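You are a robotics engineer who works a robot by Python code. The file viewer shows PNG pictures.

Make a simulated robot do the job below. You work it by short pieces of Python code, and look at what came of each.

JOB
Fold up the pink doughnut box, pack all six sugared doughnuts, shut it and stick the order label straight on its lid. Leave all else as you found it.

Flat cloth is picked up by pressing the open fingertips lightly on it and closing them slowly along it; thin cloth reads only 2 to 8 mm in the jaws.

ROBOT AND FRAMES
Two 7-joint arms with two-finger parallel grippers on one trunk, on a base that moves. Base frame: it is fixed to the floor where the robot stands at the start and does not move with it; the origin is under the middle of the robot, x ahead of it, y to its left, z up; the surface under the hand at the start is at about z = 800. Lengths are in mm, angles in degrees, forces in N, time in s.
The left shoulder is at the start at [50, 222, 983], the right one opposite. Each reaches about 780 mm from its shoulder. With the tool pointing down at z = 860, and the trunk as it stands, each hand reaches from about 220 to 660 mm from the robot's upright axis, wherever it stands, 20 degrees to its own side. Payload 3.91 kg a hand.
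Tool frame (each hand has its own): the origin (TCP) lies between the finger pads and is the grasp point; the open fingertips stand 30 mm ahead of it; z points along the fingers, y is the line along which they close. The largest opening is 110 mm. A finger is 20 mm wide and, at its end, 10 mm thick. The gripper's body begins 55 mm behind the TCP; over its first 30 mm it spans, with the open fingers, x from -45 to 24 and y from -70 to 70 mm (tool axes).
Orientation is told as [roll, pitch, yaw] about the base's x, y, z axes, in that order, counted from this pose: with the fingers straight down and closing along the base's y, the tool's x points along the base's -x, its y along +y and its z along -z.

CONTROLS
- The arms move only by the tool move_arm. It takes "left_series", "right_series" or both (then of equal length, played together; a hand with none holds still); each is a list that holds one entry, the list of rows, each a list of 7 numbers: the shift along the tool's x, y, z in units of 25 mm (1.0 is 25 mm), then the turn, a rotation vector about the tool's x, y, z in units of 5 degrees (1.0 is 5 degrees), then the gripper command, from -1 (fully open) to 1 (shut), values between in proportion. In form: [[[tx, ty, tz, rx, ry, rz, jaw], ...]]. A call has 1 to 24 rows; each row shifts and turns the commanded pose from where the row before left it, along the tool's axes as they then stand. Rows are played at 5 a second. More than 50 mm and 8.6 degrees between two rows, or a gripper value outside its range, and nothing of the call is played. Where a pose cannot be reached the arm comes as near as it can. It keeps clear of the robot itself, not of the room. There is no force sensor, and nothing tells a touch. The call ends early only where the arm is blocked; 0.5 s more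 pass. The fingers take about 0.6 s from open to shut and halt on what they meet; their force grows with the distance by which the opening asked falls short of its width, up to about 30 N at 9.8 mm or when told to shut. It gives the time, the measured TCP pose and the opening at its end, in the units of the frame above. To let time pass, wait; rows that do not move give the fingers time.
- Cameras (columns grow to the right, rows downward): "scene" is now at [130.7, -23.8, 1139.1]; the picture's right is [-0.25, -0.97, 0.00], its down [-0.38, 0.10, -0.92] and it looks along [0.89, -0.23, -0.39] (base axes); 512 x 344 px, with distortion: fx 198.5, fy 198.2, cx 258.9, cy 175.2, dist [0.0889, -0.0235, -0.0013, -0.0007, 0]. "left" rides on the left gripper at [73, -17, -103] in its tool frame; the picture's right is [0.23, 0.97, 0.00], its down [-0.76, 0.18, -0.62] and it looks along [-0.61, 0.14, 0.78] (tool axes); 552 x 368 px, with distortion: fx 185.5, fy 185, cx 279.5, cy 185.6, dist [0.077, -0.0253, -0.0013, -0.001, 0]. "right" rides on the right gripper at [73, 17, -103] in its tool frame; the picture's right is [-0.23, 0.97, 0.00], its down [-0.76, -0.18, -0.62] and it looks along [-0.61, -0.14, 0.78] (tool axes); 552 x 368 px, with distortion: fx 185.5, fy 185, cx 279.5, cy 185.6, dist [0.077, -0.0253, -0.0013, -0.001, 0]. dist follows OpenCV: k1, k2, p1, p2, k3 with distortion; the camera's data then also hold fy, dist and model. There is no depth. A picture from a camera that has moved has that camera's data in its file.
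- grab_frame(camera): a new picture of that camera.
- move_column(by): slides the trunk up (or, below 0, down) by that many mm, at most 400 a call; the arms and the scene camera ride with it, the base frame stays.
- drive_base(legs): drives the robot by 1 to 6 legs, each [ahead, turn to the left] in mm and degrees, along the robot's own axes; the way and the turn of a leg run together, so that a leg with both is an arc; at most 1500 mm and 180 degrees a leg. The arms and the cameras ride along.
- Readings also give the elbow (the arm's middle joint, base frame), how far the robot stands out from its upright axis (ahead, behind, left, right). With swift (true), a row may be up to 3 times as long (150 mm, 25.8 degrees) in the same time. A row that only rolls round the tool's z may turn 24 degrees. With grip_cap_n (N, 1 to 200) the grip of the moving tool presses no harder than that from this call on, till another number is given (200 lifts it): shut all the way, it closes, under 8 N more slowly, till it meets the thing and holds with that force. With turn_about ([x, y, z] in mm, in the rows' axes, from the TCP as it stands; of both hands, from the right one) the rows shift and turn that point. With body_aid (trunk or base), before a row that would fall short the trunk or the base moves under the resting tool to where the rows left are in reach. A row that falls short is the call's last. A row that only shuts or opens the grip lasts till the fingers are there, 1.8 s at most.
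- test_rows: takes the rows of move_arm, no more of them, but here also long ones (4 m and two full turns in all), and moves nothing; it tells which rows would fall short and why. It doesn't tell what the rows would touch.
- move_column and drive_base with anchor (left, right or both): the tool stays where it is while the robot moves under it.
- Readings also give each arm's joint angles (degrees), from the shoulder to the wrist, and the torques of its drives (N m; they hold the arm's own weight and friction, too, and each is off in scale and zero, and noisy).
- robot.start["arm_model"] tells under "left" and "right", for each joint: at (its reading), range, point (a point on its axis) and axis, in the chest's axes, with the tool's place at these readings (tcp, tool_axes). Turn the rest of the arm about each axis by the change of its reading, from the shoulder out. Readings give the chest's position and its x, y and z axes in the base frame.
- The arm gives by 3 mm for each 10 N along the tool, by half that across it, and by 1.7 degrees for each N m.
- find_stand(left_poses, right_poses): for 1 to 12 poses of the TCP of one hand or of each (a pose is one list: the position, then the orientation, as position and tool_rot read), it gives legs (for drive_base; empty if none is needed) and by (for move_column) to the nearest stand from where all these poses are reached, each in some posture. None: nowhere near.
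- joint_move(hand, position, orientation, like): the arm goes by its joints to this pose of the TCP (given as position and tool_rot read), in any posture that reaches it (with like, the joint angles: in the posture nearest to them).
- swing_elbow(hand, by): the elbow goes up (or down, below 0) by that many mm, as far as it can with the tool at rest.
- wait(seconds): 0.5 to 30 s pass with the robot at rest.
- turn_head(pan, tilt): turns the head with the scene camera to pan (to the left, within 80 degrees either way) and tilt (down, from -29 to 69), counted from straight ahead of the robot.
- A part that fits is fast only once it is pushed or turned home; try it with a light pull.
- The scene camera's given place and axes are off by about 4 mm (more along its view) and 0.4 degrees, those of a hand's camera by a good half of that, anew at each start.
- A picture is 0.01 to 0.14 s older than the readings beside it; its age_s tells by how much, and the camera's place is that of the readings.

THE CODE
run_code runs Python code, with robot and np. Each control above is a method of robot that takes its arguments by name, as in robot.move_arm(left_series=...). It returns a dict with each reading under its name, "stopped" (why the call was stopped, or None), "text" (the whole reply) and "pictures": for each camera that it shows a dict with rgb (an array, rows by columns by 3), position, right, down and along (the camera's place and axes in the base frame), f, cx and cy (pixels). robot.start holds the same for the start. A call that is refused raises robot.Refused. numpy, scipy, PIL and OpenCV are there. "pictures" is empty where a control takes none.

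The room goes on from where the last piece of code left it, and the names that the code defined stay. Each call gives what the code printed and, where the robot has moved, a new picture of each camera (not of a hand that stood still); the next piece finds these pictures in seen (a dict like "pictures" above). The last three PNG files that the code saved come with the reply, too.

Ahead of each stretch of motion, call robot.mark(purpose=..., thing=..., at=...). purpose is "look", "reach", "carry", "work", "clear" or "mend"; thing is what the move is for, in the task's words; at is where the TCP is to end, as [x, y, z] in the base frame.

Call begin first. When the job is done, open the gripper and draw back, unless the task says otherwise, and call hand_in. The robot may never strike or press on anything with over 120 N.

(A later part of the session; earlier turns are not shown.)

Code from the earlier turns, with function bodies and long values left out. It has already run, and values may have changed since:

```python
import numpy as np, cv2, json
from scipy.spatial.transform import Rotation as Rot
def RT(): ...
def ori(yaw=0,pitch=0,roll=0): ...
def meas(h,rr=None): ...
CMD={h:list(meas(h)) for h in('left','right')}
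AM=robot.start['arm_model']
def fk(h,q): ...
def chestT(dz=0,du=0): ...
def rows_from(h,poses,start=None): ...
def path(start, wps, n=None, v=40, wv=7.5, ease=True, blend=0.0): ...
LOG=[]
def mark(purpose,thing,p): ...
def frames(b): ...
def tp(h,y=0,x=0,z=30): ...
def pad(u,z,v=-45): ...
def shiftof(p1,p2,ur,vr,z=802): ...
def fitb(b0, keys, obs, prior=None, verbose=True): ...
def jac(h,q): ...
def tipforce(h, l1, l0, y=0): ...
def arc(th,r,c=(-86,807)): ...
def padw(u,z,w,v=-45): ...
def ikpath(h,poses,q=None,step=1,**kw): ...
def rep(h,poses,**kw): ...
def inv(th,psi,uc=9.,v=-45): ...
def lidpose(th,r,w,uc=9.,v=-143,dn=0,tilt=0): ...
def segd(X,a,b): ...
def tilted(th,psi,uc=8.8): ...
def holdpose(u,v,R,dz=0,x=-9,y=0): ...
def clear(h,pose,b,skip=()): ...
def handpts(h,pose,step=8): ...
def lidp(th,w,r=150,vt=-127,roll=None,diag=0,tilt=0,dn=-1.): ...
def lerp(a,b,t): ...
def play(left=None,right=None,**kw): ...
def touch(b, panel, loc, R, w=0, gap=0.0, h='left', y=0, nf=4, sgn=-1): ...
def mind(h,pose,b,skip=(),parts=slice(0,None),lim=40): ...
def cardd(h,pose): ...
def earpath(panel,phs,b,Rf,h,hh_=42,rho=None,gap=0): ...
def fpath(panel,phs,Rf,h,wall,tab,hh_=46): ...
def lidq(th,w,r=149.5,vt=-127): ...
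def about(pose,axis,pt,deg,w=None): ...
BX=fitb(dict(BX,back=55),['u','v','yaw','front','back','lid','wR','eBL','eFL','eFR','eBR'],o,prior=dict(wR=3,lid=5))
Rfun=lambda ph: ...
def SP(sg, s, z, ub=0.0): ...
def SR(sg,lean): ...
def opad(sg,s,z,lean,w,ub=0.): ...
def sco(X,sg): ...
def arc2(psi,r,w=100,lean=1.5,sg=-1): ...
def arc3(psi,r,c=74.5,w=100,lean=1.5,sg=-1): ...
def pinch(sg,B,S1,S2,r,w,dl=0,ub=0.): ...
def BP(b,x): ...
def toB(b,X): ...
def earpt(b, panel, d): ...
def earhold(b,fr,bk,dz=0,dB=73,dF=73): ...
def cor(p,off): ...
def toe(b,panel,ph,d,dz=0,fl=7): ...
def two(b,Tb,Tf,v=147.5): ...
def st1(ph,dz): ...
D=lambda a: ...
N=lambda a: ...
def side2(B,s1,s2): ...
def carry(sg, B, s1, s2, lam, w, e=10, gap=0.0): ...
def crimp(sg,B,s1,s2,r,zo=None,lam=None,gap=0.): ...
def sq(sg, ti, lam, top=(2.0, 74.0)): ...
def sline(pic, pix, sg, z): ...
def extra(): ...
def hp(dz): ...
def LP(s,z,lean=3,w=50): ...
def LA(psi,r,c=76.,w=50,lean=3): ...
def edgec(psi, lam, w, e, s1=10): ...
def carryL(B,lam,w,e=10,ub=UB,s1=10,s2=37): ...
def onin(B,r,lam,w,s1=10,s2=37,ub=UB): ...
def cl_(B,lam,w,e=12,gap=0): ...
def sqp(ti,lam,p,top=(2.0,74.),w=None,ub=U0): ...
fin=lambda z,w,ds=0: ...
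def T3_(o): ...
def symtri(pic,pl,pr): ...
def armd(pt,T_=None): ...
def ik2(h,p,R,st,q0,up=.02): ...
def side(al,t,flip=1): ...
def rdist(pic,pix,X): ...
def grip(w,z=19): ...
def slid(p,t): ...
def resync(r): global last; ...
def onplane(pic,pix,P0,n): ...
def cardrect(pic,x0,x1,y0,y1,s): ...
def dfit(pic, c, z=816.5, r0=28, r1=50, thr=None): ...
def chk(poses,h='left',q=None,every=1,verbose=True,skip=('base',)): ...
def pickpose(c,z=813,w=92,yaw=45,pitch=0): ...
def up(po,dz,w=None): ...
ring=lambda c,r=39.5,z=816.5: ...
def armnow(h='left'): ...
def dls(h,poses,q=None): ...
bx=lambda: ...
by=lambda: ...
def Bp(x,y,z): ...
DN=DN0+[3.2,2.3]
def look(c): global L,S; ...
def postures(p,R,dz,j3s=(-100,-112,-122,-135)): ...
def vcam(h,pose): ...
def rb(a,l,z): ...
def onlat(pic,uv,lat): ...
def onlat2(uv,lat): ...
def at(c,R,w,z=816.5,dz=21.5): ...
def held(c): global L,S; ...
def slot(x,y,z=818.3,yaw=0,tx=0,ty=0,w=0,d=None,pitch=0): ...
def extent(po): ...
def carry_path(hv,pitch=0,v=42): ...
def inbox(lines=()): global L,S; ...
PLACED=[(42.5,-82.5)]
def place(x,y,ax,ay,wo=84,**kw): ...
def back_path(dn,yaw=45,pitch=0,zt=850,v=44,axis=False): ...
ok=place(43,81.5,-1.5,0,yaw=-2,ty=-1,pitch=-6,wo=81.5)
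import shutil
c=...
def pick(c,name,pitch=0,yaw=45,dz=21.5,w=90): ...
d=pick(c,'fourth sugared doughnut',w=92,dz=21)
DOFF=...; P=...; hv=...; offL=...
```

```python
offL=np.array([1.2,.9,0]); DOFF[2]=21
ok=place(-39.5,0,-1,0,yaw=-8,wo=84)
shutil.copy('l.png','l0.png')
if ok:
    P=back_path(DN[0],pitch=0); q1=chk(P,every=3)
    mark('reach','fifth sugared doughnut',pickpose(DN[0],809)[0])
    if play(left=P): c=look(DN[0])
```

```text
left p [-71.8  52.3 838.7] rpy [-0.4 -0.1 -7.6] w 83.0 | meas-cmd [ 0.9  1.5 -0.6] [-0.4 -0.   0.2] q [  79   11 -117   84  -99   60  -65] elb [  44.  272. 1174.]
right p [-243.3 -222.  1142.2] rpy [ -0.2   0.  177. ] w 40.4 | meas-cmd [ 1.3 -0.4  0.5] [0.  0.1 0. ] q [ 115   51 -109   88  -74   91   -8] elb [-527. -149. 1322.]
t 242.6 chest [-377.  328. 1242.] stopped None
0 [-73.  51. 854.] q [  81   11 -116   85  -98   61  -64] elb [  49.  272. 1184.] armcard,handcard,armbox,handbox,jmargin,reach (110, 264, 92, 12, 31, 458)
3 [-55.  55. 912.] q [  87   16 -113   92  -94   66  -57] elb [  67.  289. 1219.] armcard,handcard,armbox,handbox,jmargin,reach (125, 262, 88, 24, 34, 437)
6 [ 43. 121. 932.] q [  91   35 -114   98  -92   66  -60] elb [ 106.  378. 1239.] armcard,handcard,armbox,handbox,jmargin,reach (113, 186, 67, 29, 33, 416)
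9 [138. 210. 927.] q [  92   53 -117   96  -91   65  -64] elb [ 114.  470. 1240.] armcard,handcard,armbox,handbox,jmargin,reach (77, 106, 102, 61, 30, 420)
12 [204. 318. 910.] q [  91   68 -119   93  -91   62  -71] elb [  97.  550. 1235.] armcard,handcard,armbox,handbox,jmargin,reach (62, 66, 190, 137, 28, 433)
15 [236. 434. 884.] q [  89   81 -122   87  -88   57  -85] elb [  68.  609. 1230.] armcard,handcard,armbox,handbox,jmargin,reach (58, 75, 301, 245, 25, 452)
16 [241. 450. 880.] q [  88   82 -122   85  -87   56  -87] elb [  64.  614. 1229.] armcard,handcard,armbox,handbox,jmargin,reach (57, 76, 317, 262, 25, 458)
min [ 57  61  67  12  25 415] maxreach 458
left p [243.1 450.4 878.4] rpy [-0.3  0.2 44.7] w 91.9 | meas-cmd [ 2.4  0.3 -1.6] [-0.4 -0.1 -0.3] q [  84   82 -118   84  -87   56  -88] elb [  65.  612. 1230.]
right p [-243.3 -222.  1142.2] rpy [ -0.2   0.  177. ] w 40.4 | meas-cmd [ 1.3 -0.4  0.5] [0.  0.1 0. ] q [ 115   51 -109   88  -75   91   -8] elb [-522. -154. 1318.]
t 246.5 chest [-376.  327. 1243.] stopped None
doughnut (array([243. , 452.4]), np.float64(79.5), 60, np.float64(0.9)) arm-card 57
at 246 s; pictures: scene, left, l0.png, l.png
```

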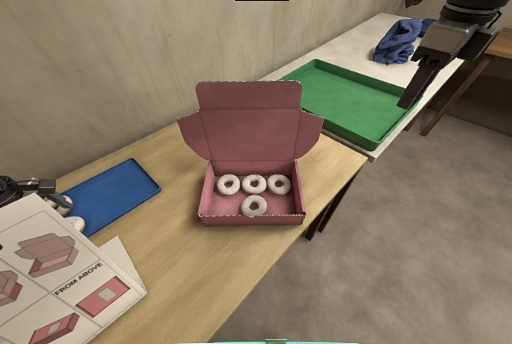

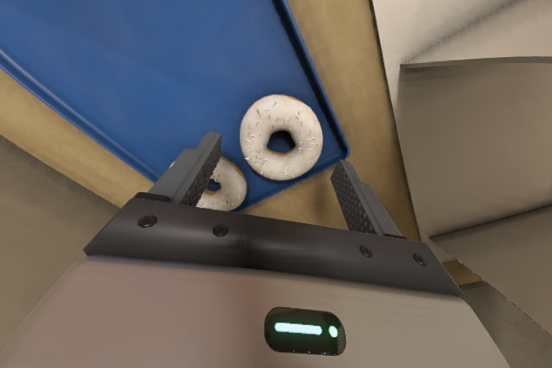

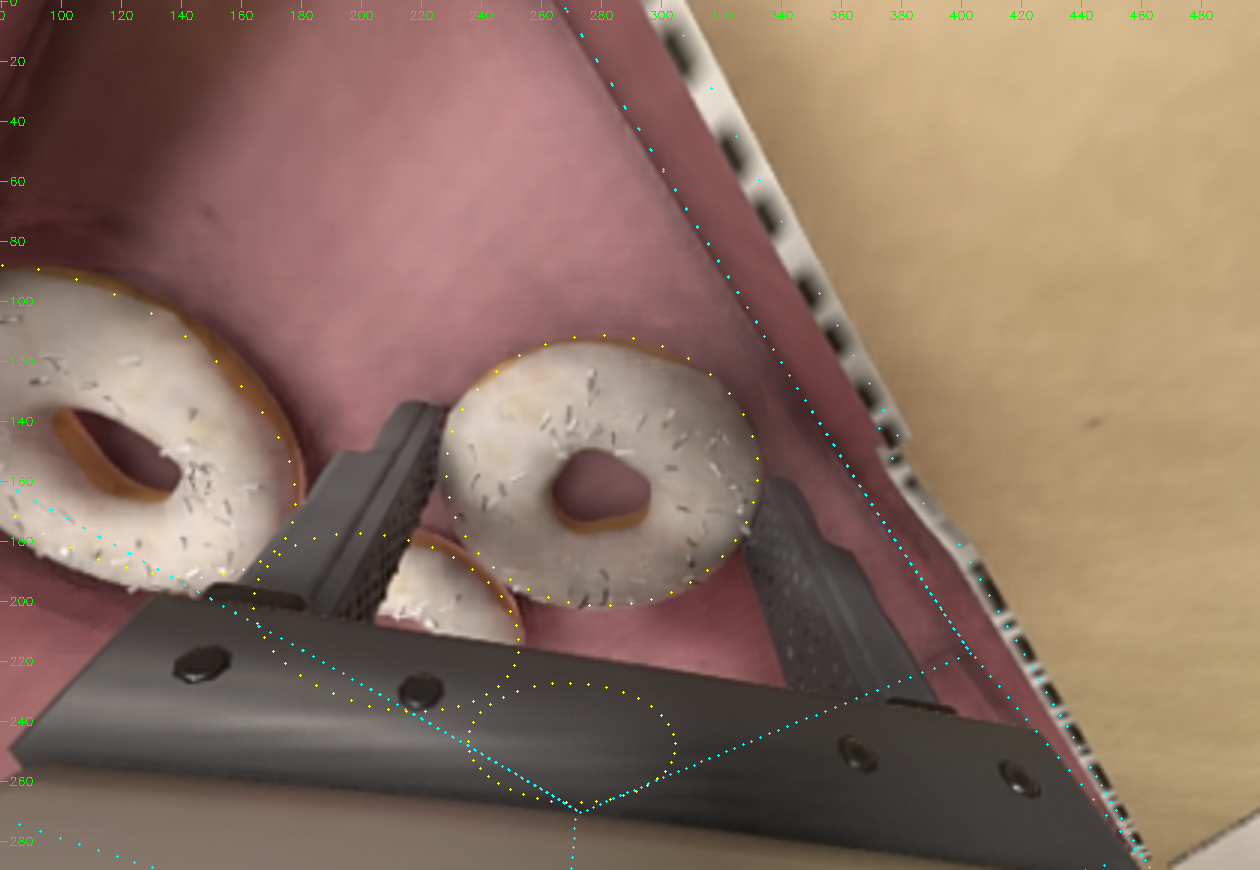

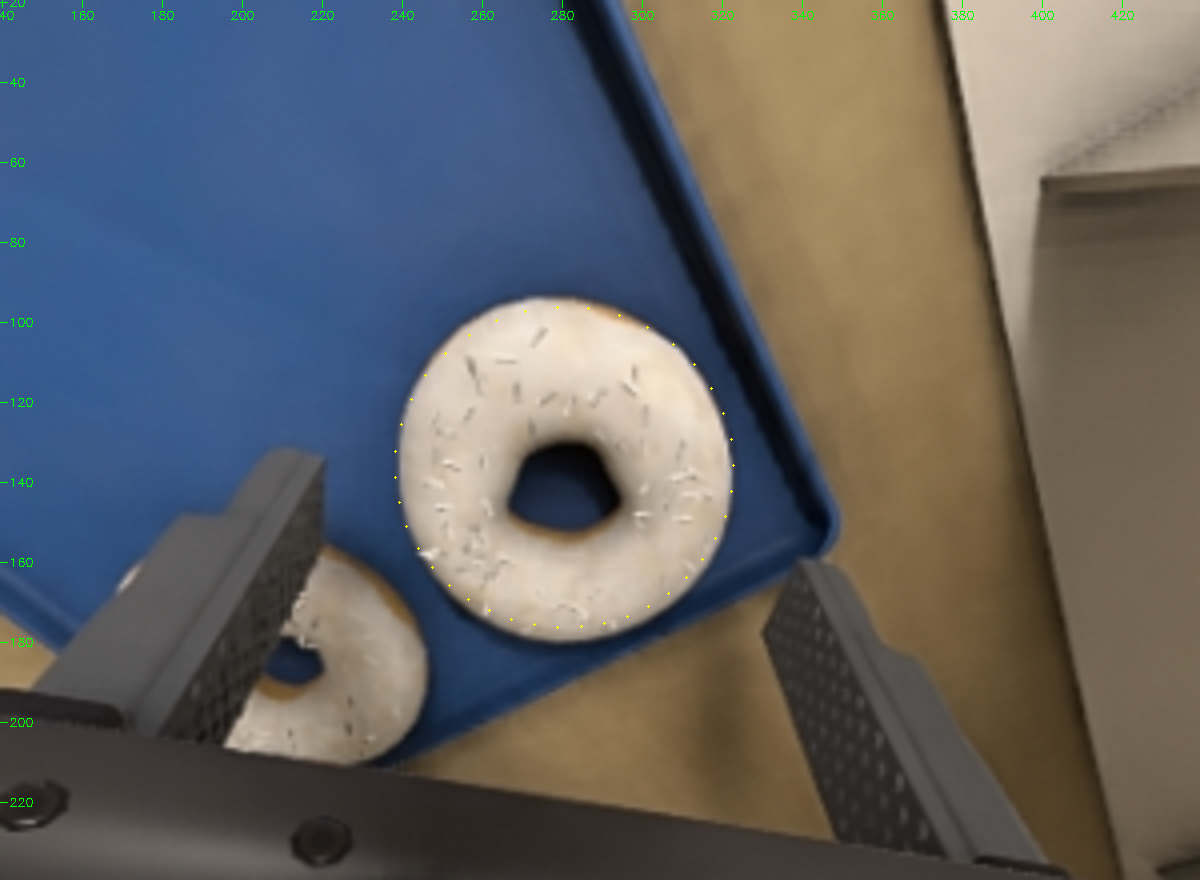

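```python
d=pick(c,'fifth sugared doughnut',w=89,dz=21.5,pitch=3)
if d is not None and 72<meas('left')[2]<88:
    shutil.copy('l.png','l0.png')
    DOFF=np.array([d[0],np.clip(d[1],-1,1),21.5]); offL=np.array([1.2,.9,-.3])
    extent(slot(-39.5,-82.5,pitch=3)); extent(slot(-39.5,-82.5,pitch=3,ty=1))
    hv=cor(slot(-35,-76,858,pitch=3,ty=1),offL); P=carry_path(hv,3); chk([(a,b_,80) for a,b_,_ in P],every=4)
    mark('carry','fifth sugared doughnut into the box',slot(-39.5,-82.5,pitch=3,ty=1)[0])
    play(left=P); inbox(PLACED)
```

```text
every row is in reach
left p [241.5 455.1 838.8] rpy [-0.3  3.1 44.7] w 77.4 | meas-cmd [ 0.1  2.1 -0.7] [-0.3 -0.1 -0.3] q [  80   77 -123   77  -77   48  -95] elb [  76.  593. 1217.]
right p [-243.2 -221.9 1142.2] rpy [ -0.2   0.  177. ] w 40.4 | meas-cmd [ 1.4 -0.4  0.5] [0.  0.1 0. ] q [ 115   51 -109   88  -75   91   -8] elb [-522. -154. 1318.]
t 248.6 chest [-376.  327. 1243.] stopped None
fit (array([242.9, 451.6]), np.float64(79.9), 51, np.float64(0.9)) in tool [ 0.2 -3.3 22.4] w 77.4 arm-card 46
fingers x -87.3 10.2 y -128.9 -31.4 zmin 809.3 {'front': 8, 'tR': 6, 'iR': 5}
fingers x -87.3 10.2 y -128.5 -30.4 zmin 808.5 {'front': 8, 'tR': 7, 'iR': 5}
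0 [241. 453. 856.] q [  83   79 -122   80  -80   51  -93] elb [  72.  603. 1224.] armcard,handcard,armbox,handbox,jmargin,reach (51, 68, 326, 268, 25, 475)
4 [210. 337. 915.] q [  91   72 -118   92  -87   62  -76] elb [  91.  567. 1236.] armcard,handcard,armbox,handbox,jmargin,reach (71, 65, 217, 157, 29, 437)
8 [132. 202. 935.] q [  92   53 -116   96  -88   65  -66] elb [ 115.  469. 1242.] armcard,handcard,armbox,handbox,jmargin,reach (83, 110, 103, 60, 31, 421)
12 [  9.  96. 937.] q [  90   30 -113   96  -89   66  -61] elb [  99.  352. 1237.] armcard,handcard,armbox,handbox,jmargin,reach (122, 213, 67, 34, 34, 421)
16 [-112.    3.  919.] q [  85    5 -110   81  -89   67  -58] elb [  30.  242. 1212.] armcard,handcard,armbox,handbox,jmargin,reach (153, 327, 85, 24, 28, 471)
18 [-120.   -4.  880.] q [  80    1 -111   75  -92   64  -59] elb [  15.  233. 1184.] armcard,handcard,armbox,handbox,jmargin,reach (146, 330, 83, 13, 24, 488)
min [ 51  65  62  13  24 418] maxreach 488
left p [-122.5   -4.1  882.1] rpy [-0.8  3.6  0.1] w 77.2 | meas-cmd [-2.1  0.1  2.4] [-0.1 -0.1 -0.1] q [  82    1 -113   76  -89   63  -59] elb [  12.  233. 1194.]
right p [-243.2 -221.9 1142.7] rpy [ -0.2   0.1 177. ] w 40.4 | meas-cmd [ 1.4 -0.4  1. ] [0. 0. 0.] q [ 115   51 -109   88  -74   92   -8] elb [-523. -152. 1323.]
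t 252.9 chest [-376.  327. 1238.] stopped None
at 253 s; pictures: scene, left, l0.png, l.png
```

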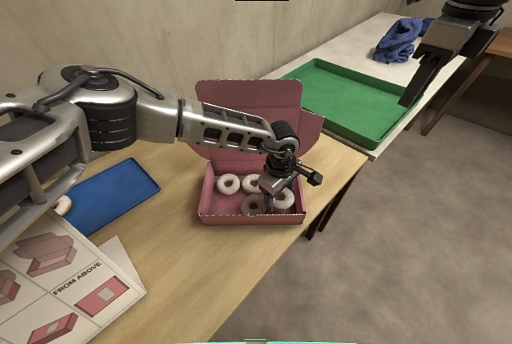

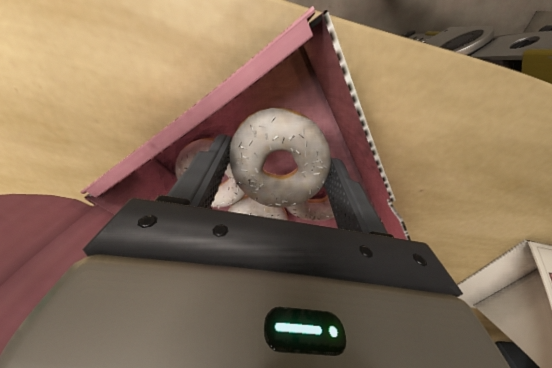

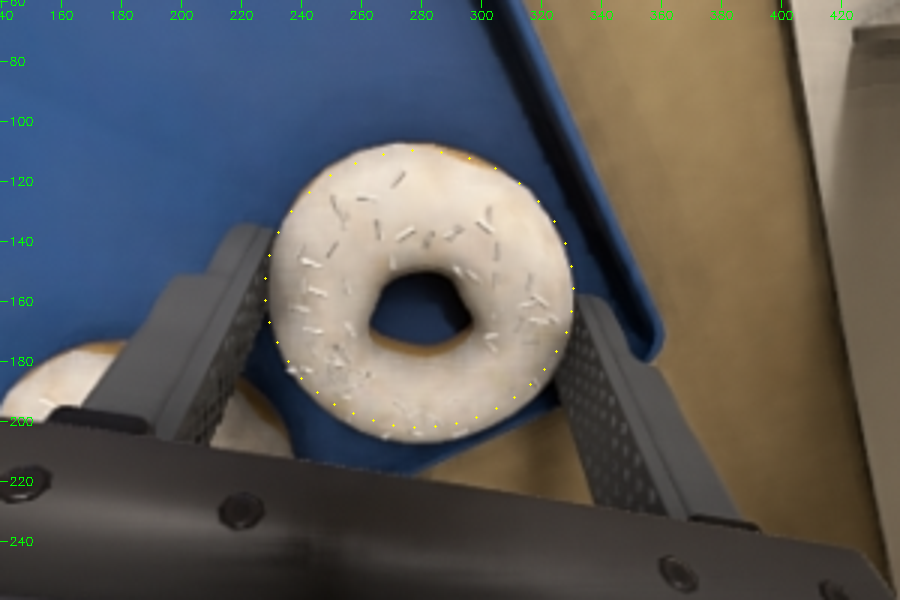

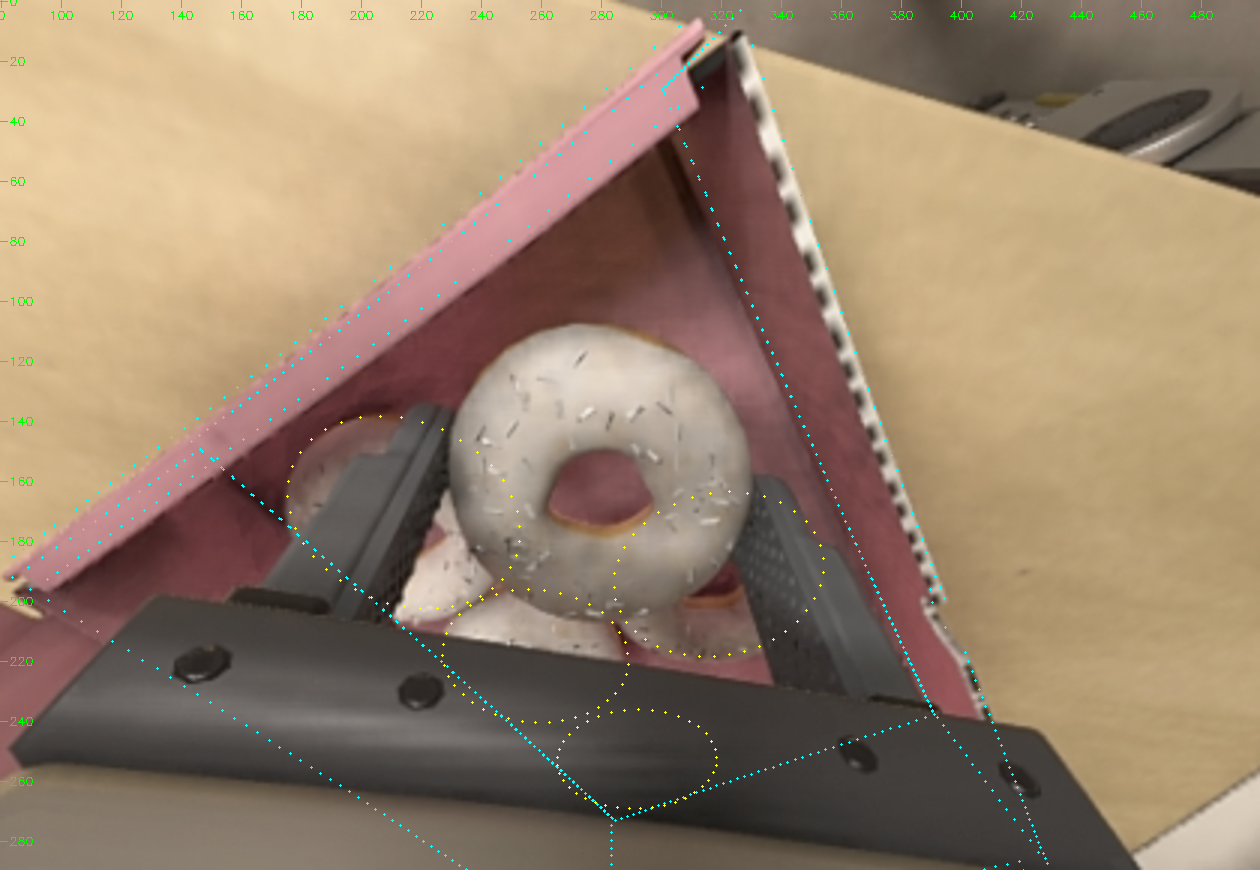

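```python
offL=np.array([-.3,.5,.7])
ok=place(-40,-82.5,0,.5,pitch=3,ty=1,wo=83.5)
shutil.copy('l.png','l0.png')
if ok:
    offL=np.array([1.2,1.,0])
    P=back_path(DN[3],pitch=0); q1=chk(P,every=3)
    mark('reach','sixth sugared doughnut',pickpose(DN[3],809)[0])
    if play(left=P): c=look(DN[3])
```

```text
left p [-125.9   -3.4  838.7] rpy [-0.8  3.6  0.1] w 83.0 | meas-cmd [ 1.2  1.5 -0.3] [-0.1 -0.1 -0.1] q [  77   -2 -115   70  -92   60  -60] elb [  -5.  224. 1164.]
right p [-243.3 -221.9 1142.2] rpy [ -0.2   0.  177. ] w 40.4 | meas-cmd [ 1.3 -0.3  0.5] [0.  0.1 0. ] q [ 115   51 -109   88  -74   92   -8] elb [-523. -152. 1323.]
t 254.3 chest [-376.  327. 1238.] stopped None
0 [-127.   -5.  854.] q [  77    0 -112   73  -94   63  -59] elb [   7.  230. 1164.] armcard,handcard,armbox,handbox,jmargin,reach (141, 328, 84, 5, 23, 495)
3 [-106.    4.  911.] q [  83    6 -107   81  -91   69  -57] elb [  33.  246. 1196.] armcard,handcard,armbox,handbox,jmargin,reach (138, 322, 80, 21, 29, 472)
6 [-14.  74. 931.] q [  87   25 -109   94  -91   69  -57] elb [  90.  330. 1219.] armcard,handcard,armbox,handbox,jmargin,reach (108, 237, 68, 43, 38, 430)
9 [ 85. 155. 933.] q [  89   44 -111   98  -92   68  -65] elb [ 114.  424. 1228.] armcard,handcard,armbox,handbox,jmargin,reach (89, 151, 74, 29, 36, 416)
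12 [173. 247. 923.] q [  90   60 -113   94  -92   66  -66] elb [ 110.  504. 1229.] armcard,handcard,armbox,handbox,jmargin,reach (66, 91, 128, 94, 34, 428)
15 [253. 345. 904.] q [  87   69 -114   81  -87   63  -82] elb [  96.  551. 1223.] armcard,handcard,armbox,handbox,jmargin,reach (79, 100, 224, 164, 33, 471)
18 [325. 438. 883.] q [  79   68 -112   57  -74   61 -105] elb [  96.  550. 1207.] armcard,handcard,armbox,handbox,jmargin,reach (79, 154, 331, 272, 35, 535)
19 [336. 451. 880.] q [  78   67 -112   51  -72   61 -109] elb [  97.  545. 1202.] armcard,handcard,armbox,handbox,jmargin,reach (77, 163, 347, 288, 35, 545)
min [ 66  85  62   5  23 416] maxreach 545
left p [335.  452.  878.7] rpy [-0.4  0.4 45. ] w 91.4 | meas-cmd [-0.7  0.9 -1.3] [-0.6  0.  -0. ] q [  79   66 -117   50  -67   59 -111] elb [  97.  539. 1205.]
right p [-243.4 -221.8 1142.2] rpy [ -0.2   0.  177. ] w 40.4 | meas-cmd [ 1.2 -0.2  0.5] [0.  0.1 0. ] q [ 115   51 -109   88  -75   91   -8] elb [-524. -151. 1320.]
t 258.8 chest [-377.  328. 1242.] stopped None
doughnut (array([337.1, 452. ]), np.float64(80.2), 60, np.float64(1.0)) arm-card 80
at 259 s; pictures: scene, left, l0.png, l.png
```

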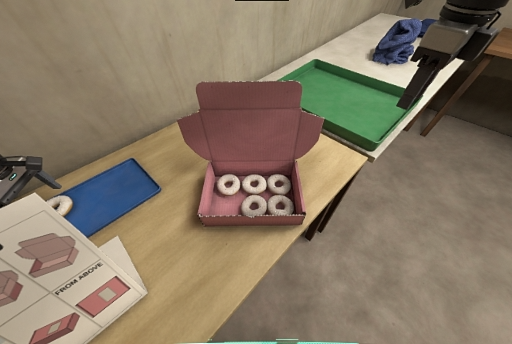

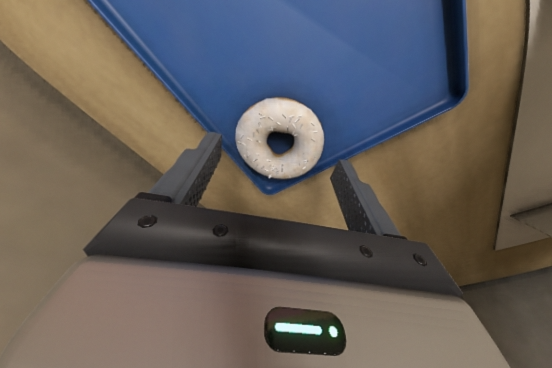

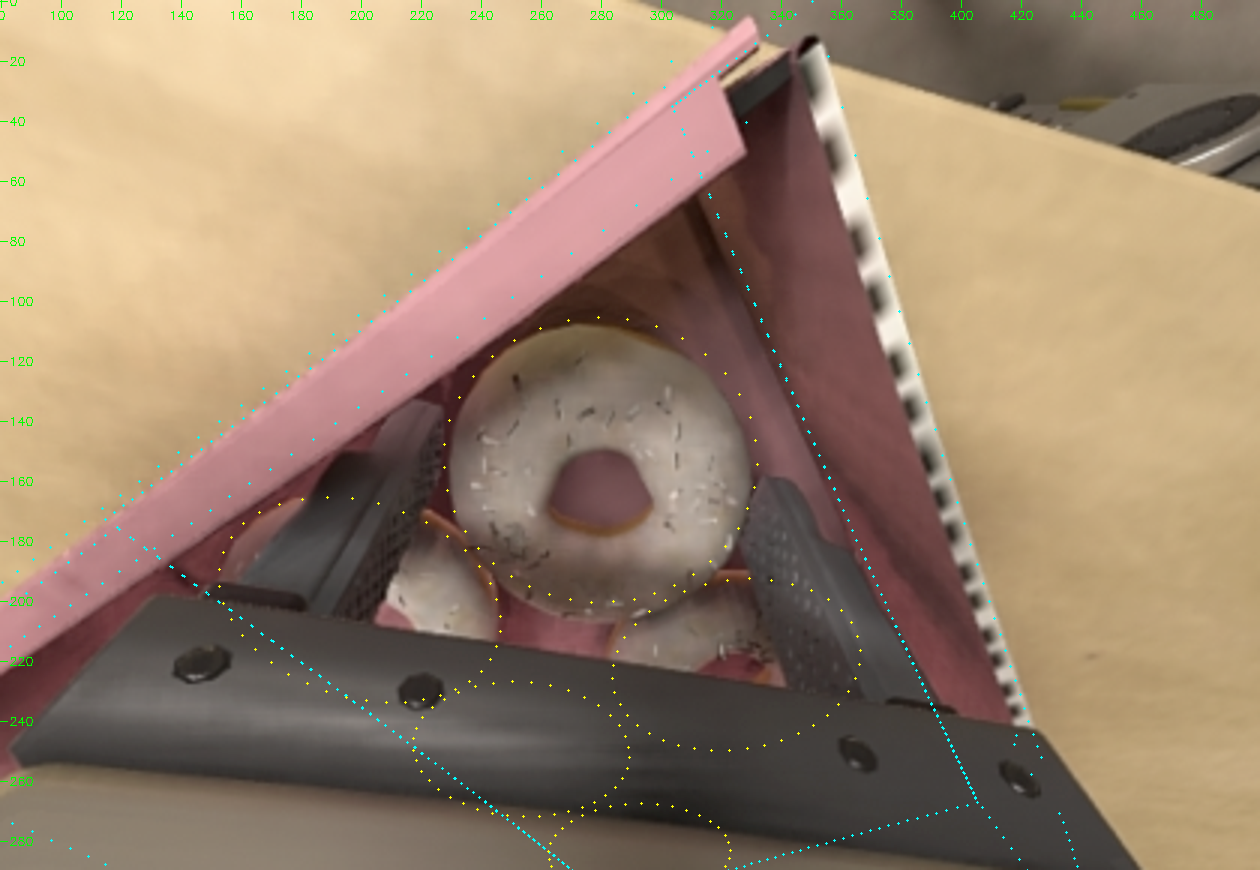

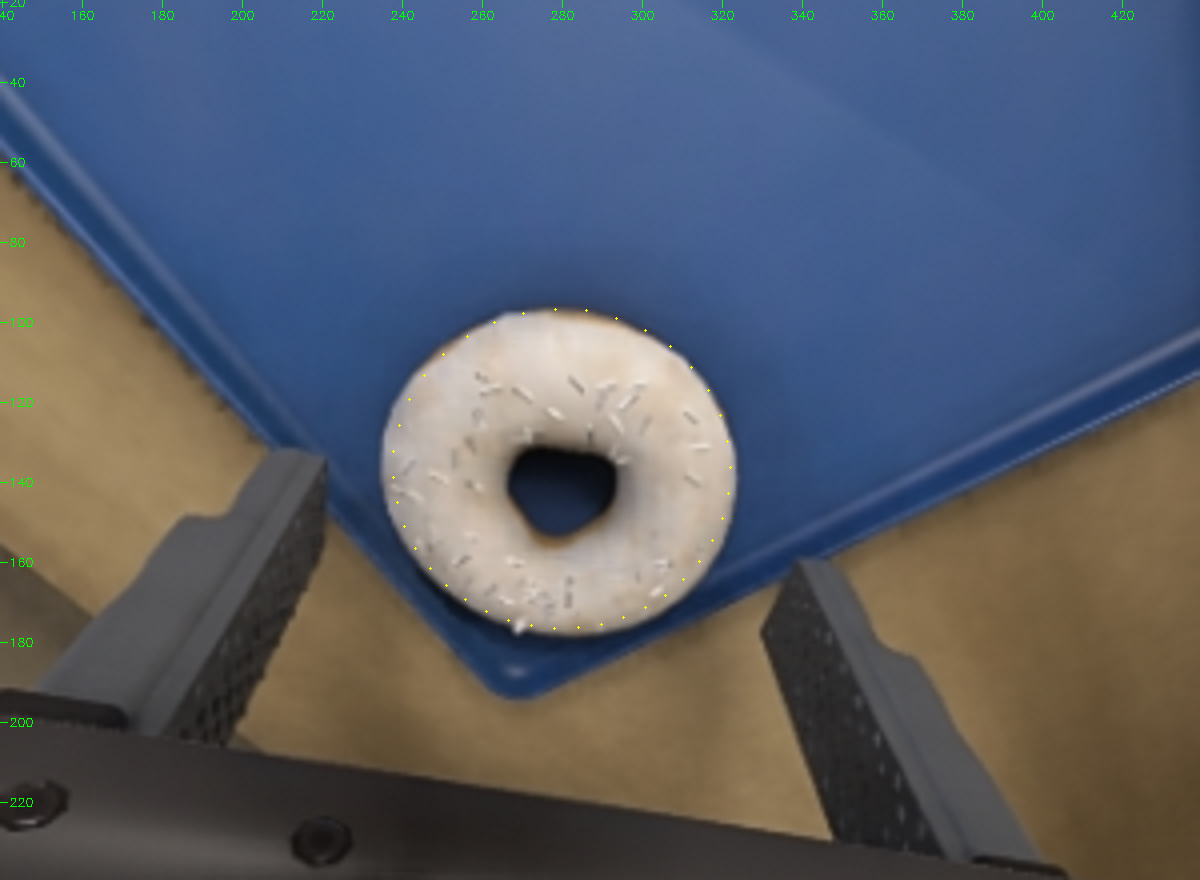

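```python
d=pick(c,'sixth sugared doughnut',w=91,dz=21.5,pitch=-1)
if d is not None and 72<meas('left')[2]<88:
    shutil.copy('l.png','l0.png')
    DOFF=np.array([d[0],np.clip(d[1],-1,1),21.5]); offL=np.array([.6,.9,-.3])
    extent(slot(-40,82,pitch=-1)); extent(slot(-40,82,pitch=-1,ty=-1.5))
    hv=cor(slot(-36,77,858,pitch=-1,ty=-1.5),offL); P=carry_path(hv,-1); chk([(a,b_,80) for a,b_,_ in P],every=4)
    mark('carry','sixth sugared doughnut into the box',slot(-40,82,pitch=-1,ty=-1.5)[0])
    play(left=P); inbox(PLACED)
```

```text
every row is in reach
left p [336.6 449.5 837.1] rpy [-0.1 -0.9 45. ] w 78.8 | meas-cmd [-0.9 -1.4 -2.2] [-0.1  0.  -0. ] q [  71   60 -115   42  -64   56 -114] elb [ 100.  518. 1181.]
right p [-243.2 -221.9 1142.2] rpy [ -0.2   0.  177. ] w 40.4 | meas-cmd [ 1.4 -0.4  0.5] [0.  0.1 0. ] q [ 115   51 -109   88  -75   91   -8] elb [-524. -151. 1320.]
t 261.2 chest [-377.  328. 1242.] stopped None
fit (array([339. , 452.1]), np.float64(80.0), 50, np.float64(0.8)) in tool [-3.3  0.2 20.7] w 78.8 arm-card 57
fingers x -91.0 5.7 y 30.8 127.4 zmin 809.6 {'front': 5, 'tL': 7, 'iL': 7}
fingers x -90.9 5.7 y 29.3 126.8 zmin 808.4 {'front': 5, 'tL': 8, 'iL': 7}
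0 [338. 451. 855.] q [  75   63 -116   46  -66   57 -112] elb [ 100.  527. 1193.] armcard,handcard,armbox,handbox,jmargin,reach (68, 164, 343, 286, 31, 555)
4 [266. 360. 909.] q [  91   68 -121   78  -84   61  -84] elb [  97.  550. 1235.] armcard,handcard,armbox,handbox,jmargin,reach (89, 110, 241, 179, 26, 479)
8 [168. 239. 933.] q [  95   57 -120   95  -90   65  -64] elb [ 111.  492. 1248.] armcard,handcard,armbox,handbox,jmargin,reach (78, 92, 125, 88, 27, 425)
12 [ 52. 135. 935.] q [  94   37 -117   99  -92   65  -61] elb [ 108.  387. 1249.] armcard,handcard,armbox,handbox,jmargin,reach (115, 172, 73, 31, 30, 409)
16 [-18. 103. 880.] q [  87   23 -119   96  -99   62  -58] elb [  85.  323. 1216.] armcard,handcard,armbox,handbox,jmargin,reach (107, 210, 95, 13, 28, 421)
min [ 68  83  73  13  26 405] maxreach 555
left p [-19.  104.1 878.9] rpy [ 0.9 -2.2  0.1] w 78.8 | meas-cmd [-0.6  0.9 -0.8] [-0.2 -0.1 -0.1] q [  86   23 -119   96 -100   62  -58] elb [  86.  322. 1212.]
right p [-243.2 -221.9 1142.3] rpy [ -0.2   0.  177. ] w 40.4 | meas-cmd [ 1.4 -0.4  0.6] [0.  0.1 0. ] q [ 115   51 -109   88  -75   91   -8] elb [-524. -151. 1320.]
t 265.0 chest [-377.  328. 1242.] stopped None
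at 265 s; pictures: scene, left, l0.png, l.png
```

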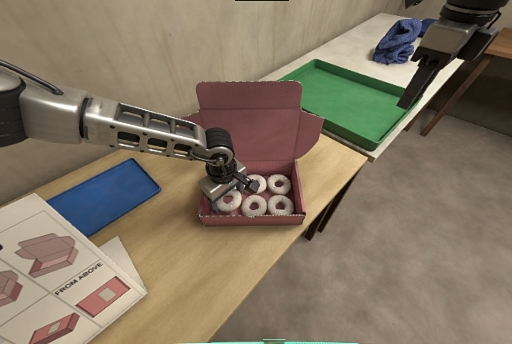

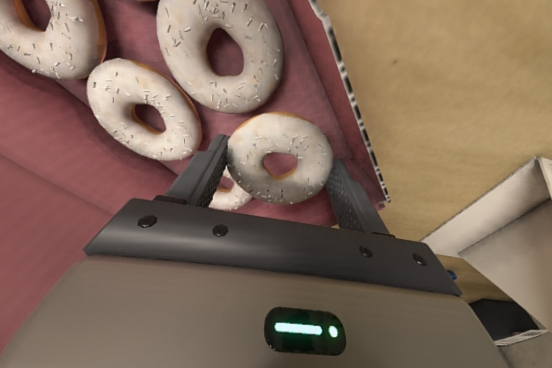

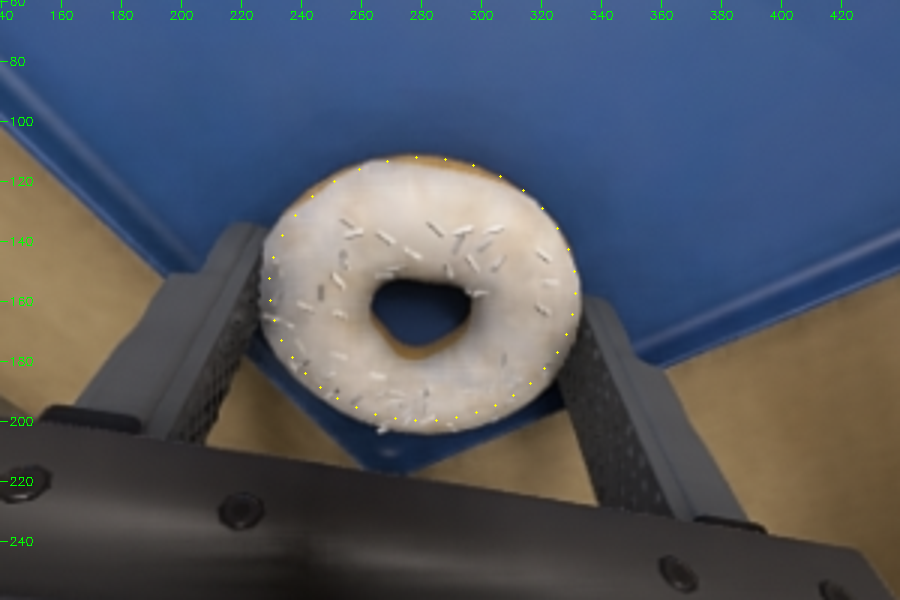

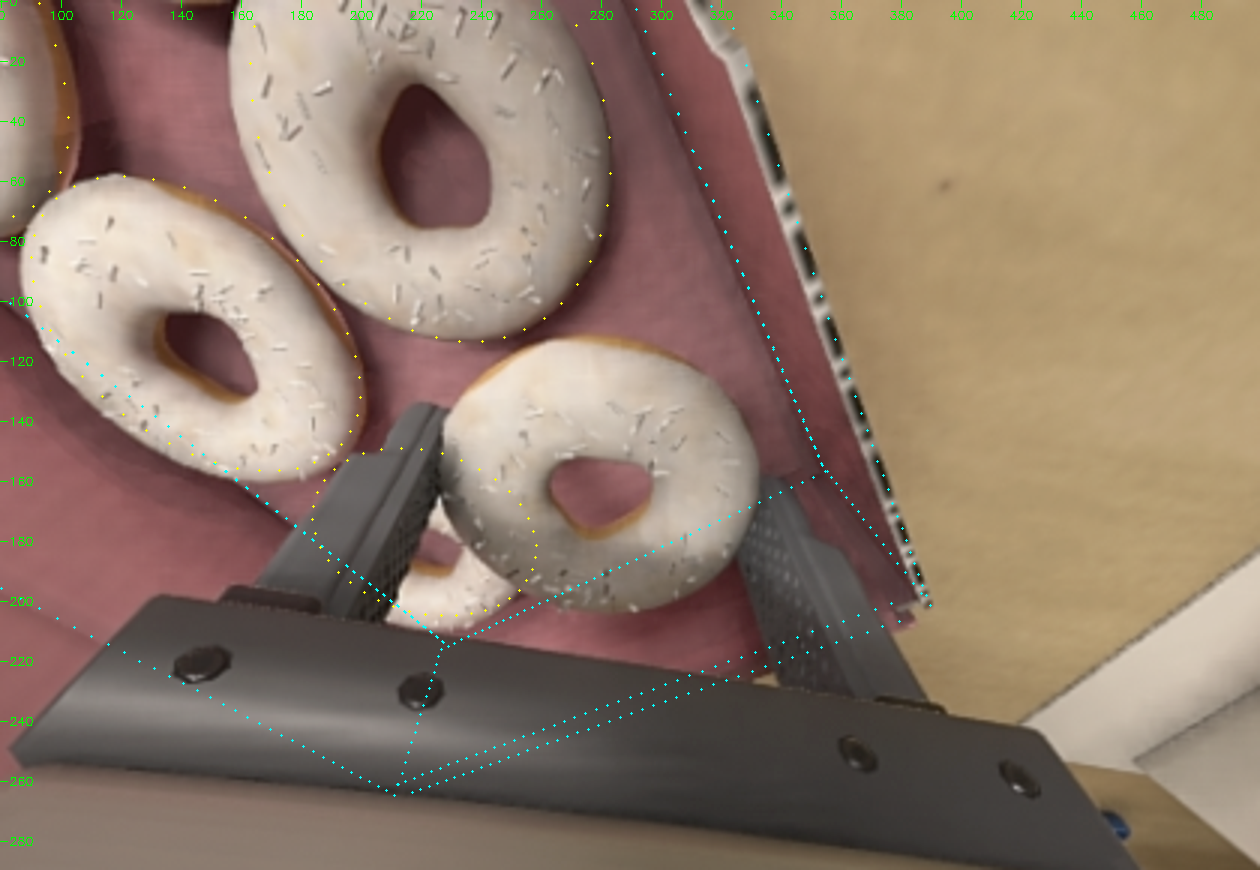

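```python
offL=np.array([0,.7,-.6]); DOFF[0]=-2.3
ok=place(-39.5,82.5,0,0,pitch=-1,ty=-1.5,wo=84)
```

```text
left p [-14.4 110.3 839.2] rpy [ 0.9 -2.2  0.1] w 84.0 | meas-cmd [ 1.1  0.6 -1.1] [-0.2 -0.1 -0.1] q [  81   23 -120   92 -103   59  -59] elb [  80.  324. 1188.]
right p [-243.4 -222.  1142.2] rpy [ -0.2   0.  177. ] w 40.4 | meas-cmd [ 1.2 -0.4  0.5] [0.  0.1 0. ] q [ 115   51 -109   88  -75   91   -8] elb [-524. -151. 1320.]
t 266.3 chest [-377.  328. 1242.] stopped None
at 266 s; pictures: scene, left, l.png
```

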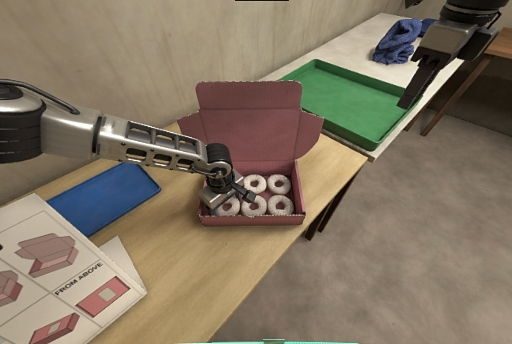

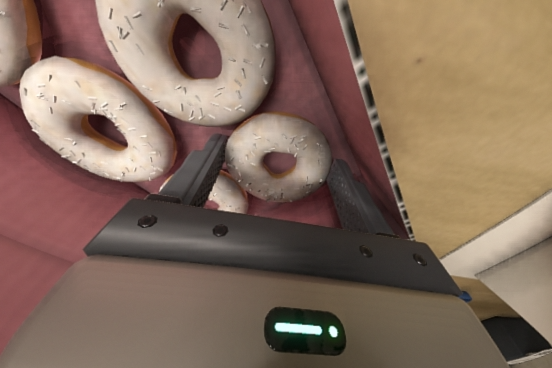

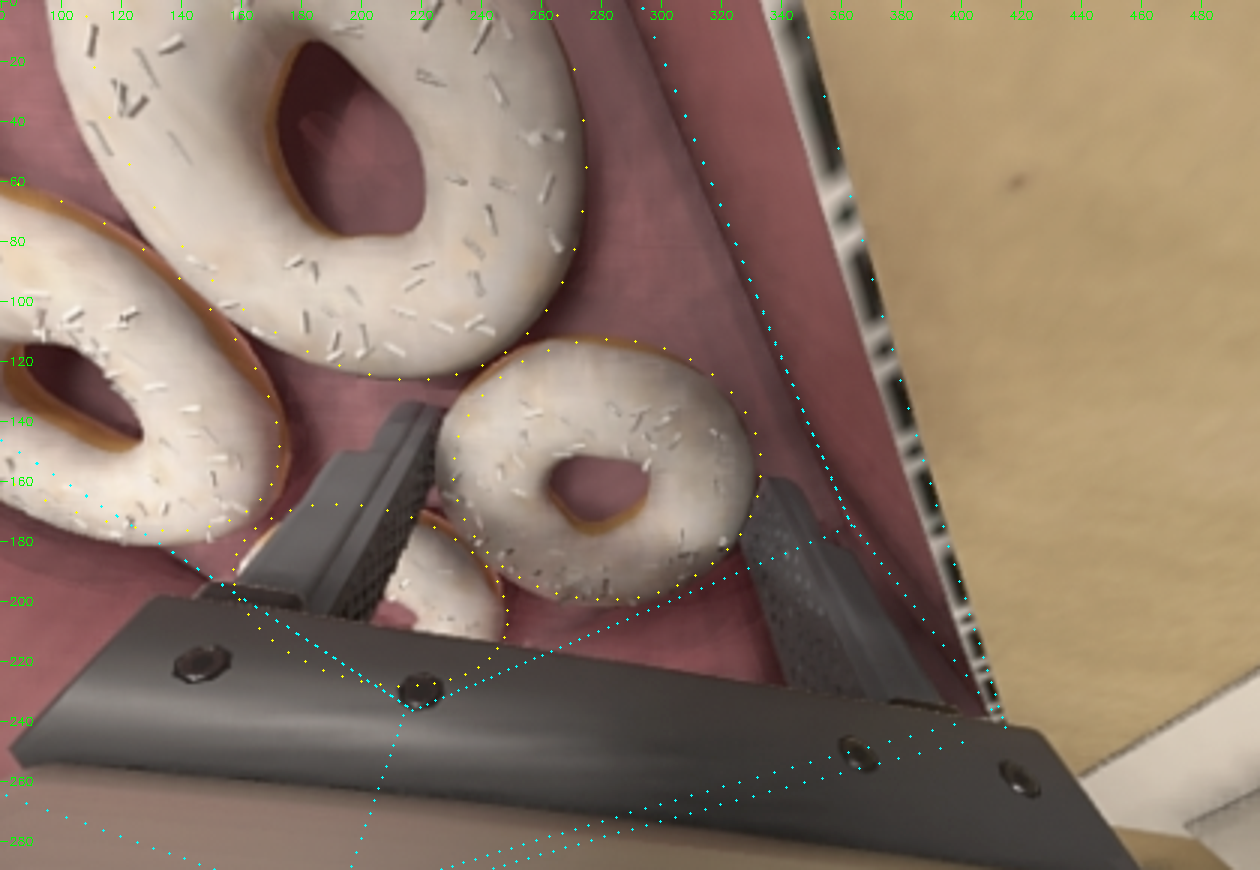

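```python
print([(l['time_s'],l['left_width'],l['right_width']) for l in LOG if min(l['left_width'],l['right_width'])<4][:30])
def st_(beta,wl=0,wr=None,fl=0,b0=None):
    b0=b0 or BX; return dict(b0,lid=180-beta-b0['back'],wL=wl,wR=wl if wr is None else wr,flap=fl)
def onpanel(b,panel,pt,zdir,xdir,w):
    F=frames(b)[panel]; z=np.array(zdir,float); x=np.array(xdir,float)
    return ((F@np.r_[pt,1.])[:3],F[:3,:3]@np.c_[x,np.cross(z,x),z],w)
def wingpose(h,b,s=143,hh_=33,gam=20,w=0,back=0,n=0):
    sg=1 if h=='left' else -1; g_=np.radians(gam); d=np.array([-np.cos(g_),-sg*np.sin(g_),0])
    return onpanel(b,'wL' if sg>0 else 'wR',np.array([164.3+s,sg*(129.5+hh_),n])-d*back,d,[np.sin(g_),-sg*np.cos(g_),0],w)
def flappose(b,hf=27,ytoe=-105,w=0,n=0): return onpanel(b,'flap',[344.5+hf,ytoe-30,n],[0,1,0],[-1,0,0],w)
seq=[(95,0),(92,25),(87,50),(82,72),(77,92),(65,93),(52,93),(40,93),(34,93),(28,93)]
for h in('left','right'):
    pre=wingpose(h,st_(95),w=26,back=60)
    if h=='left': A=path(tuple(CMD[h]),[up(tuple(CMD[h]),90),(Bp(20,185,1060),ori(30),40),pre])
    else: A=path(tuple(CMD[h]),[pre])
    q=dls(h,A)[-1][0]; print(h,'pre',pre[0].round(),q.round())
    prev=pre
    for be,ph in seq:
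        b_=st_(be,ph); po=wingpose(h,b_); q,pt=dls(h,path(prev,[po]),q)[-1]; prev=po
        print('  ',be,ph,toB(BX,po[0])[0].round(),'q',q.round().astype(int),'elb',pt[3].round(),'card',round(armd(pt)),mind(h,(po[0],po[1],2),b_,skip=('wL','wR'),lim=25))
    globals()['q_'+h]=q
```

```text
[(16.5, 0.0, 110.0), (21.5, 0.0, 110.0), (23.3, 0.0, 44.5), (24.8, 0.0, 44.2), (26.6, 0.0, 44.7), (28.3, 0.0, 99.9), (29.7, 0.0, 101.5), (31.0, 0.0, 100.8), (32.3, 0.0, 60.3), (33.6, 0.0, 60.3), (35.1, 0.0, 30.5), (36.0, 0.0, 30.7), (37.9, 0.0, 44.9), (39.3, 0.0, 2.5), (41.4, 0.0, 2.4), (43.4, 0.0, 2.4), (45.8, 0.0, 2.4), (50.9, 0.0, 107.5), (54.9, 0.0, 2.7), (58.4, 0.0, 2.7), (61.8, 0.0, 2.7), (64.3, 0.0, 2.7), (68.1, 0.0, 2.7), (70.8, 0.0, 2.7), (73.0, 0.0, 2.7), (74.5, 0.0, 59.6), (78.0, 0.0, 0.0), (80.3, 0.0, 0.0), (83.7, 0.0, 0.0), (86.2, 0.0, 0.0)]
left pre [ 166.   76. 1073.] [  97.   34. -102.   59.  -60.   82.  -67.]
   95 0 [107. 162. 215.] q [  92   33 -104   61  -62   75  -65] elb [ 103.  366. 1245.] card 129 {'lid': 13, 'flap': 16}
   92 25 [ 85. 159. 216.] q [  97   41 -110   83  -72   60  -29] elb [ 111.  412. 1265.] card 144 {'lid': 13, 'flap': 16}
   87 50 [ 61. 151. 214.] q [ 104   45 -118  101  -92   49   17] elb [ 111.  432. 1286.] card 146 {'lid': 13, 'flap': 17}
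   82 72 [ 43. 140. 210.] q [ 105   43 -120  111 -114   53   60] elb [ 110.  426. 1290.] card 144 {'lid': 13, 'flap': 16}
   77 92 [ 30. 128. 205.] q [ 101   40 -118  116 -128   64   93] elb [ 109.  406. 1278.] card 139 {'lid': 13, 'flap': 16}
   65 93 [  4. 128. 189.] q [  97   40 -124  126 -152   71  111] elb [ 111.  405. 1259.] card 113 {'lid': 13, 'flap': 16}
   52 93 [-20. 128. 165.] q [  91   35 -134  129 -176   83  127] elb [ 107.  381. 1234.] card 88 {'lid': 13, 'flap': 16}
   40 93 [-37. 128. 140.] q [  92   15 -154  124 -181   99  153] elb [  68.  290. 1234.] card 112 {'lid': 13, 'flap': 16}
   34 93 [-43. 128. 126.] q [  87    9 -158  120 -183  107  159] elb [  51.  268. 1209.] card 114 {'front': 24, 'lid': 13, 'flap': 16}
   28 93 [-48. 128. 111.] q [  82    4 -162  114 -183  113  163] elb [  34.  254. 1181.] card 104 {'front': 11, 'lid': 13, 'flap': 16, 'eFL': 12, 'oL': 16, 'tL': 20, 'iL': 20}
right pre [ -92. -184. 1073.] [ 95.  29. -98.  59. -63.  82. -62.]
   95 0 [ 107. -162.  215.] q [  90   27 -100   60  -65   75  -61] elb [-390. -141. 1238.] card 586 {'lid': 13, 'flap': 16}
   92 25 [  85. -159.  216.] q [  95   36 -106   82  -75   60  -24] elb [-432. -154. 1258.] card 556 {'lid': 13, 'flap': 16}
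   87 50 [  61. -151.  214.] q [ 101   38 -114   99  -95   51   23] elb [-448. -155. 1280.] card 512 {'lid': 13, 'flap': 17}
   82 72 [  43. -140.  210.] q [ 102   36 -116  109 -115   56   64] elb [-438. -153. 1284.] card 468 {'lid': 13, 'flap': 16}
   77 92 [  30. -128.  205.] q [  98   32 -115  113 -127   67   95] elb [-415. -149. 1272.] card 426 {'lid': 13, 'flap': 16}
   65 93 [   4. -128.  189.] q [  98   29 -124  122 -148   73  116] elb [-403. -145. 1269.] card 404 {'lid': 13, 'flap': 16}
   52 93 [ -20. -128.  165.] q [  95   21 -136  125 -167   85  135] elb [-365. -130. 1253.] card 381 {'lid': 13, 'flap': 16}
   40 93 [ -37. -128.  140.] q [  92    6 -150  121 -174   99  154] elb [-304.  -89. 1234.] card 359 {'lid': 13, 'flap': 16}
   34 93 [ -43. -128.  126.] q [  87    1 -154  117 -176  106  159] elb [-289.  -72. 1208.] card 347 {'front': 24, 'lid': 13, 'flap': 16}
   28 93 [ -48. -128.  111.] q [  81   -2 -157  111 -178  112  161] elb [-283.  -59. 1178.] card 334 {'front': 11, 'lid': 13, 'flap': 16, 'eFR': 12, 'oR': 16, 'tR': 20, 'iR': 20}
at 266 s; pictures: none, as the robot has not moved
```

```python
def solve(h,po,q,dz=0,it=12):
    c,Rc=chestT(dz); q=np.array(q,float)
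    for _ in range(it):
        a,b_,pt=fk(h,q); e=np.r_[(Rc.T@(po[0]-c)-a)/1000,Rot.from_matrix(Rc.T@po[1]@b_.T).as_rotvec()]
        if np.abs(e).max()<2e-5: break
        J=jac(h,q); q=q+np.degrees(J.T@np.linalg.solve(J@J.T+1e-6*np.eye(6),e))*min(1,0.25/max(np.abs(e).max(),1e-6))
    return q,np.abs(e).max(),fk(h,q)[2]@Rc.T+c
def manifold(h,po,q0,dz=0,N=28,step=6):
    rg=np.array(AM[h]['range']); q0,e,pt=solve(h,po,q0,dz,40); out=[(q0,pt)]
    if e>1e-3: return []
    for sg in(1,-1):
        q=q0.copy(); n0=None
        for k in range(N):
            n_=np.linalg.svd(jac(h,q))[2][-1]
            if n0 is None: n_=n_*sg*np.sign(n_[2] or 1)
            elif n_@n0<0: n_=-n_
            n0=n_; q,e,pt=solve(h,po,q+n_*step,dz,4); out=out+[(q,pt)] if sg>0 else [(q,pt)]+out
    return [(q,pt,np.minimum(q-rg[:,0],rg[:,1]-q).min(),armd(pt) if h=='left' else 999) for q,pt in out]
def bestq(h,po,q0,dz=0,cm=35):
    M=[m for m in manifold(h,po,q0,dz) if m[3]>cm]
    return max(M,key=lambda m:m[2]) if M else None
for dz in (0,-80):
  for gam,s_,h_ in ((20,143,33),(0,158,35),(10,150,33)):
    for h in('left','right'):
        q=np.array([101,40,-118,116,-128,64,93.]); txt=''
        for be in (77,55,45,38):
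            m=bestq(h,wingpose(h,st_(be,93),s_,h_,gam),q,dz)
            if m is None: txt+=' none'; continue
            q=m[0]; txt+=f' | {be}: m{m[2]:.0f} c{m[3]:.0f} {q.round().astype(int).tolist()}' if be in(45,38) else f' | {be}: m{m[2]:.0f}'
        print(dz,gam,h[0],txt)
```

```text
0 20 l  | 77: m28 | 55: m-2 | 45: m-10 c137 [100, 11, -157, 127, -174, 91, 158] | 38: m-14 c124 [93, 5, -161, 123, -176, 101, 164]
0 20 r  | 77: m31 | 55: m4 | 45: m-4 c999 [98, 6, -150, 123, -168, 92, 155] | 38: m-8 c999 [93, -1, -155, 120, -170, 101, 162]
0 0 l  | 77: m39 | 55: m16 | 45: m4 c130 [105, 29, -143, 132, -160, 71, 134] | 38: m-5 c128 [101, 21, -150, 131, -169, 80, 147]
0 0 r  | 77: m41 | 55: m20 | 45: m10 c999 [100, 23, -135, 128, -154, 75, 132] | 38: m1 c999 [99, 14, -144, 128, -163, 82, 145]
0 10 l  | 77: m33 | 55: m9 | 45: m-5 c134 [104, 20, -151, 130, -169, 80, 148] | 38: m-10 c136 [99, 10, -157, 128, -173, 90, 159]
0 10 r  | 77: m37 | 55: m14 | 45: m1 c999 [101, 14, -144, 127, -163, 82, 145] | 38: m-4 c999 [98, 4, -151, 125, -166, 91, 157]
-80 20 l  | 77: m26 | 55: m8 | 45: m-4 c123 [115, 17, -151, 138, -167, 88, 151] | 38: m-9 c123 [108, 10, -156, 136, -172, 100, 159]
-80 20 r  | 77: m29 | 55: m12 | 45: m3 c999 [112, 11, -144, 134, -160, 90, 149] | 38: m-2 c999 [107, 3, -149, 132, -165, 100, 158]
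-80 0 l  | 77: m39 | 55: m12 | 45: m5 c45 [92, 48, -109, 139, -148, 83, 103] | 38: m3 c68 [103, 39, -132, 141, -161, 83, 124]
-80 0 r  | 77: m39 | 55: m16 | 45: m9 c999 [67, 39, -84, 135, -154, 97, 91] | 38: m7 c999 [99, 30, -124, 137, -156, 88, 124]
-80 10 l  | 77: m32 | 55: m9 | 45: m5 c104 [114, 31, -141, 139, -159, 79, 133] | 38: m-4 c118 [113, 18, -151, 139, -167, 88, 151]
-80 10 r  | 77: m36 | 55: m13 | 45: m9 c999 [107, 25, -130, 135, -154, 84, 130] | 38: m3 c999 [109, 13, -142, 135, -161, 90, 147]
at 266 s; pictures: none, as the robot has not moved
```

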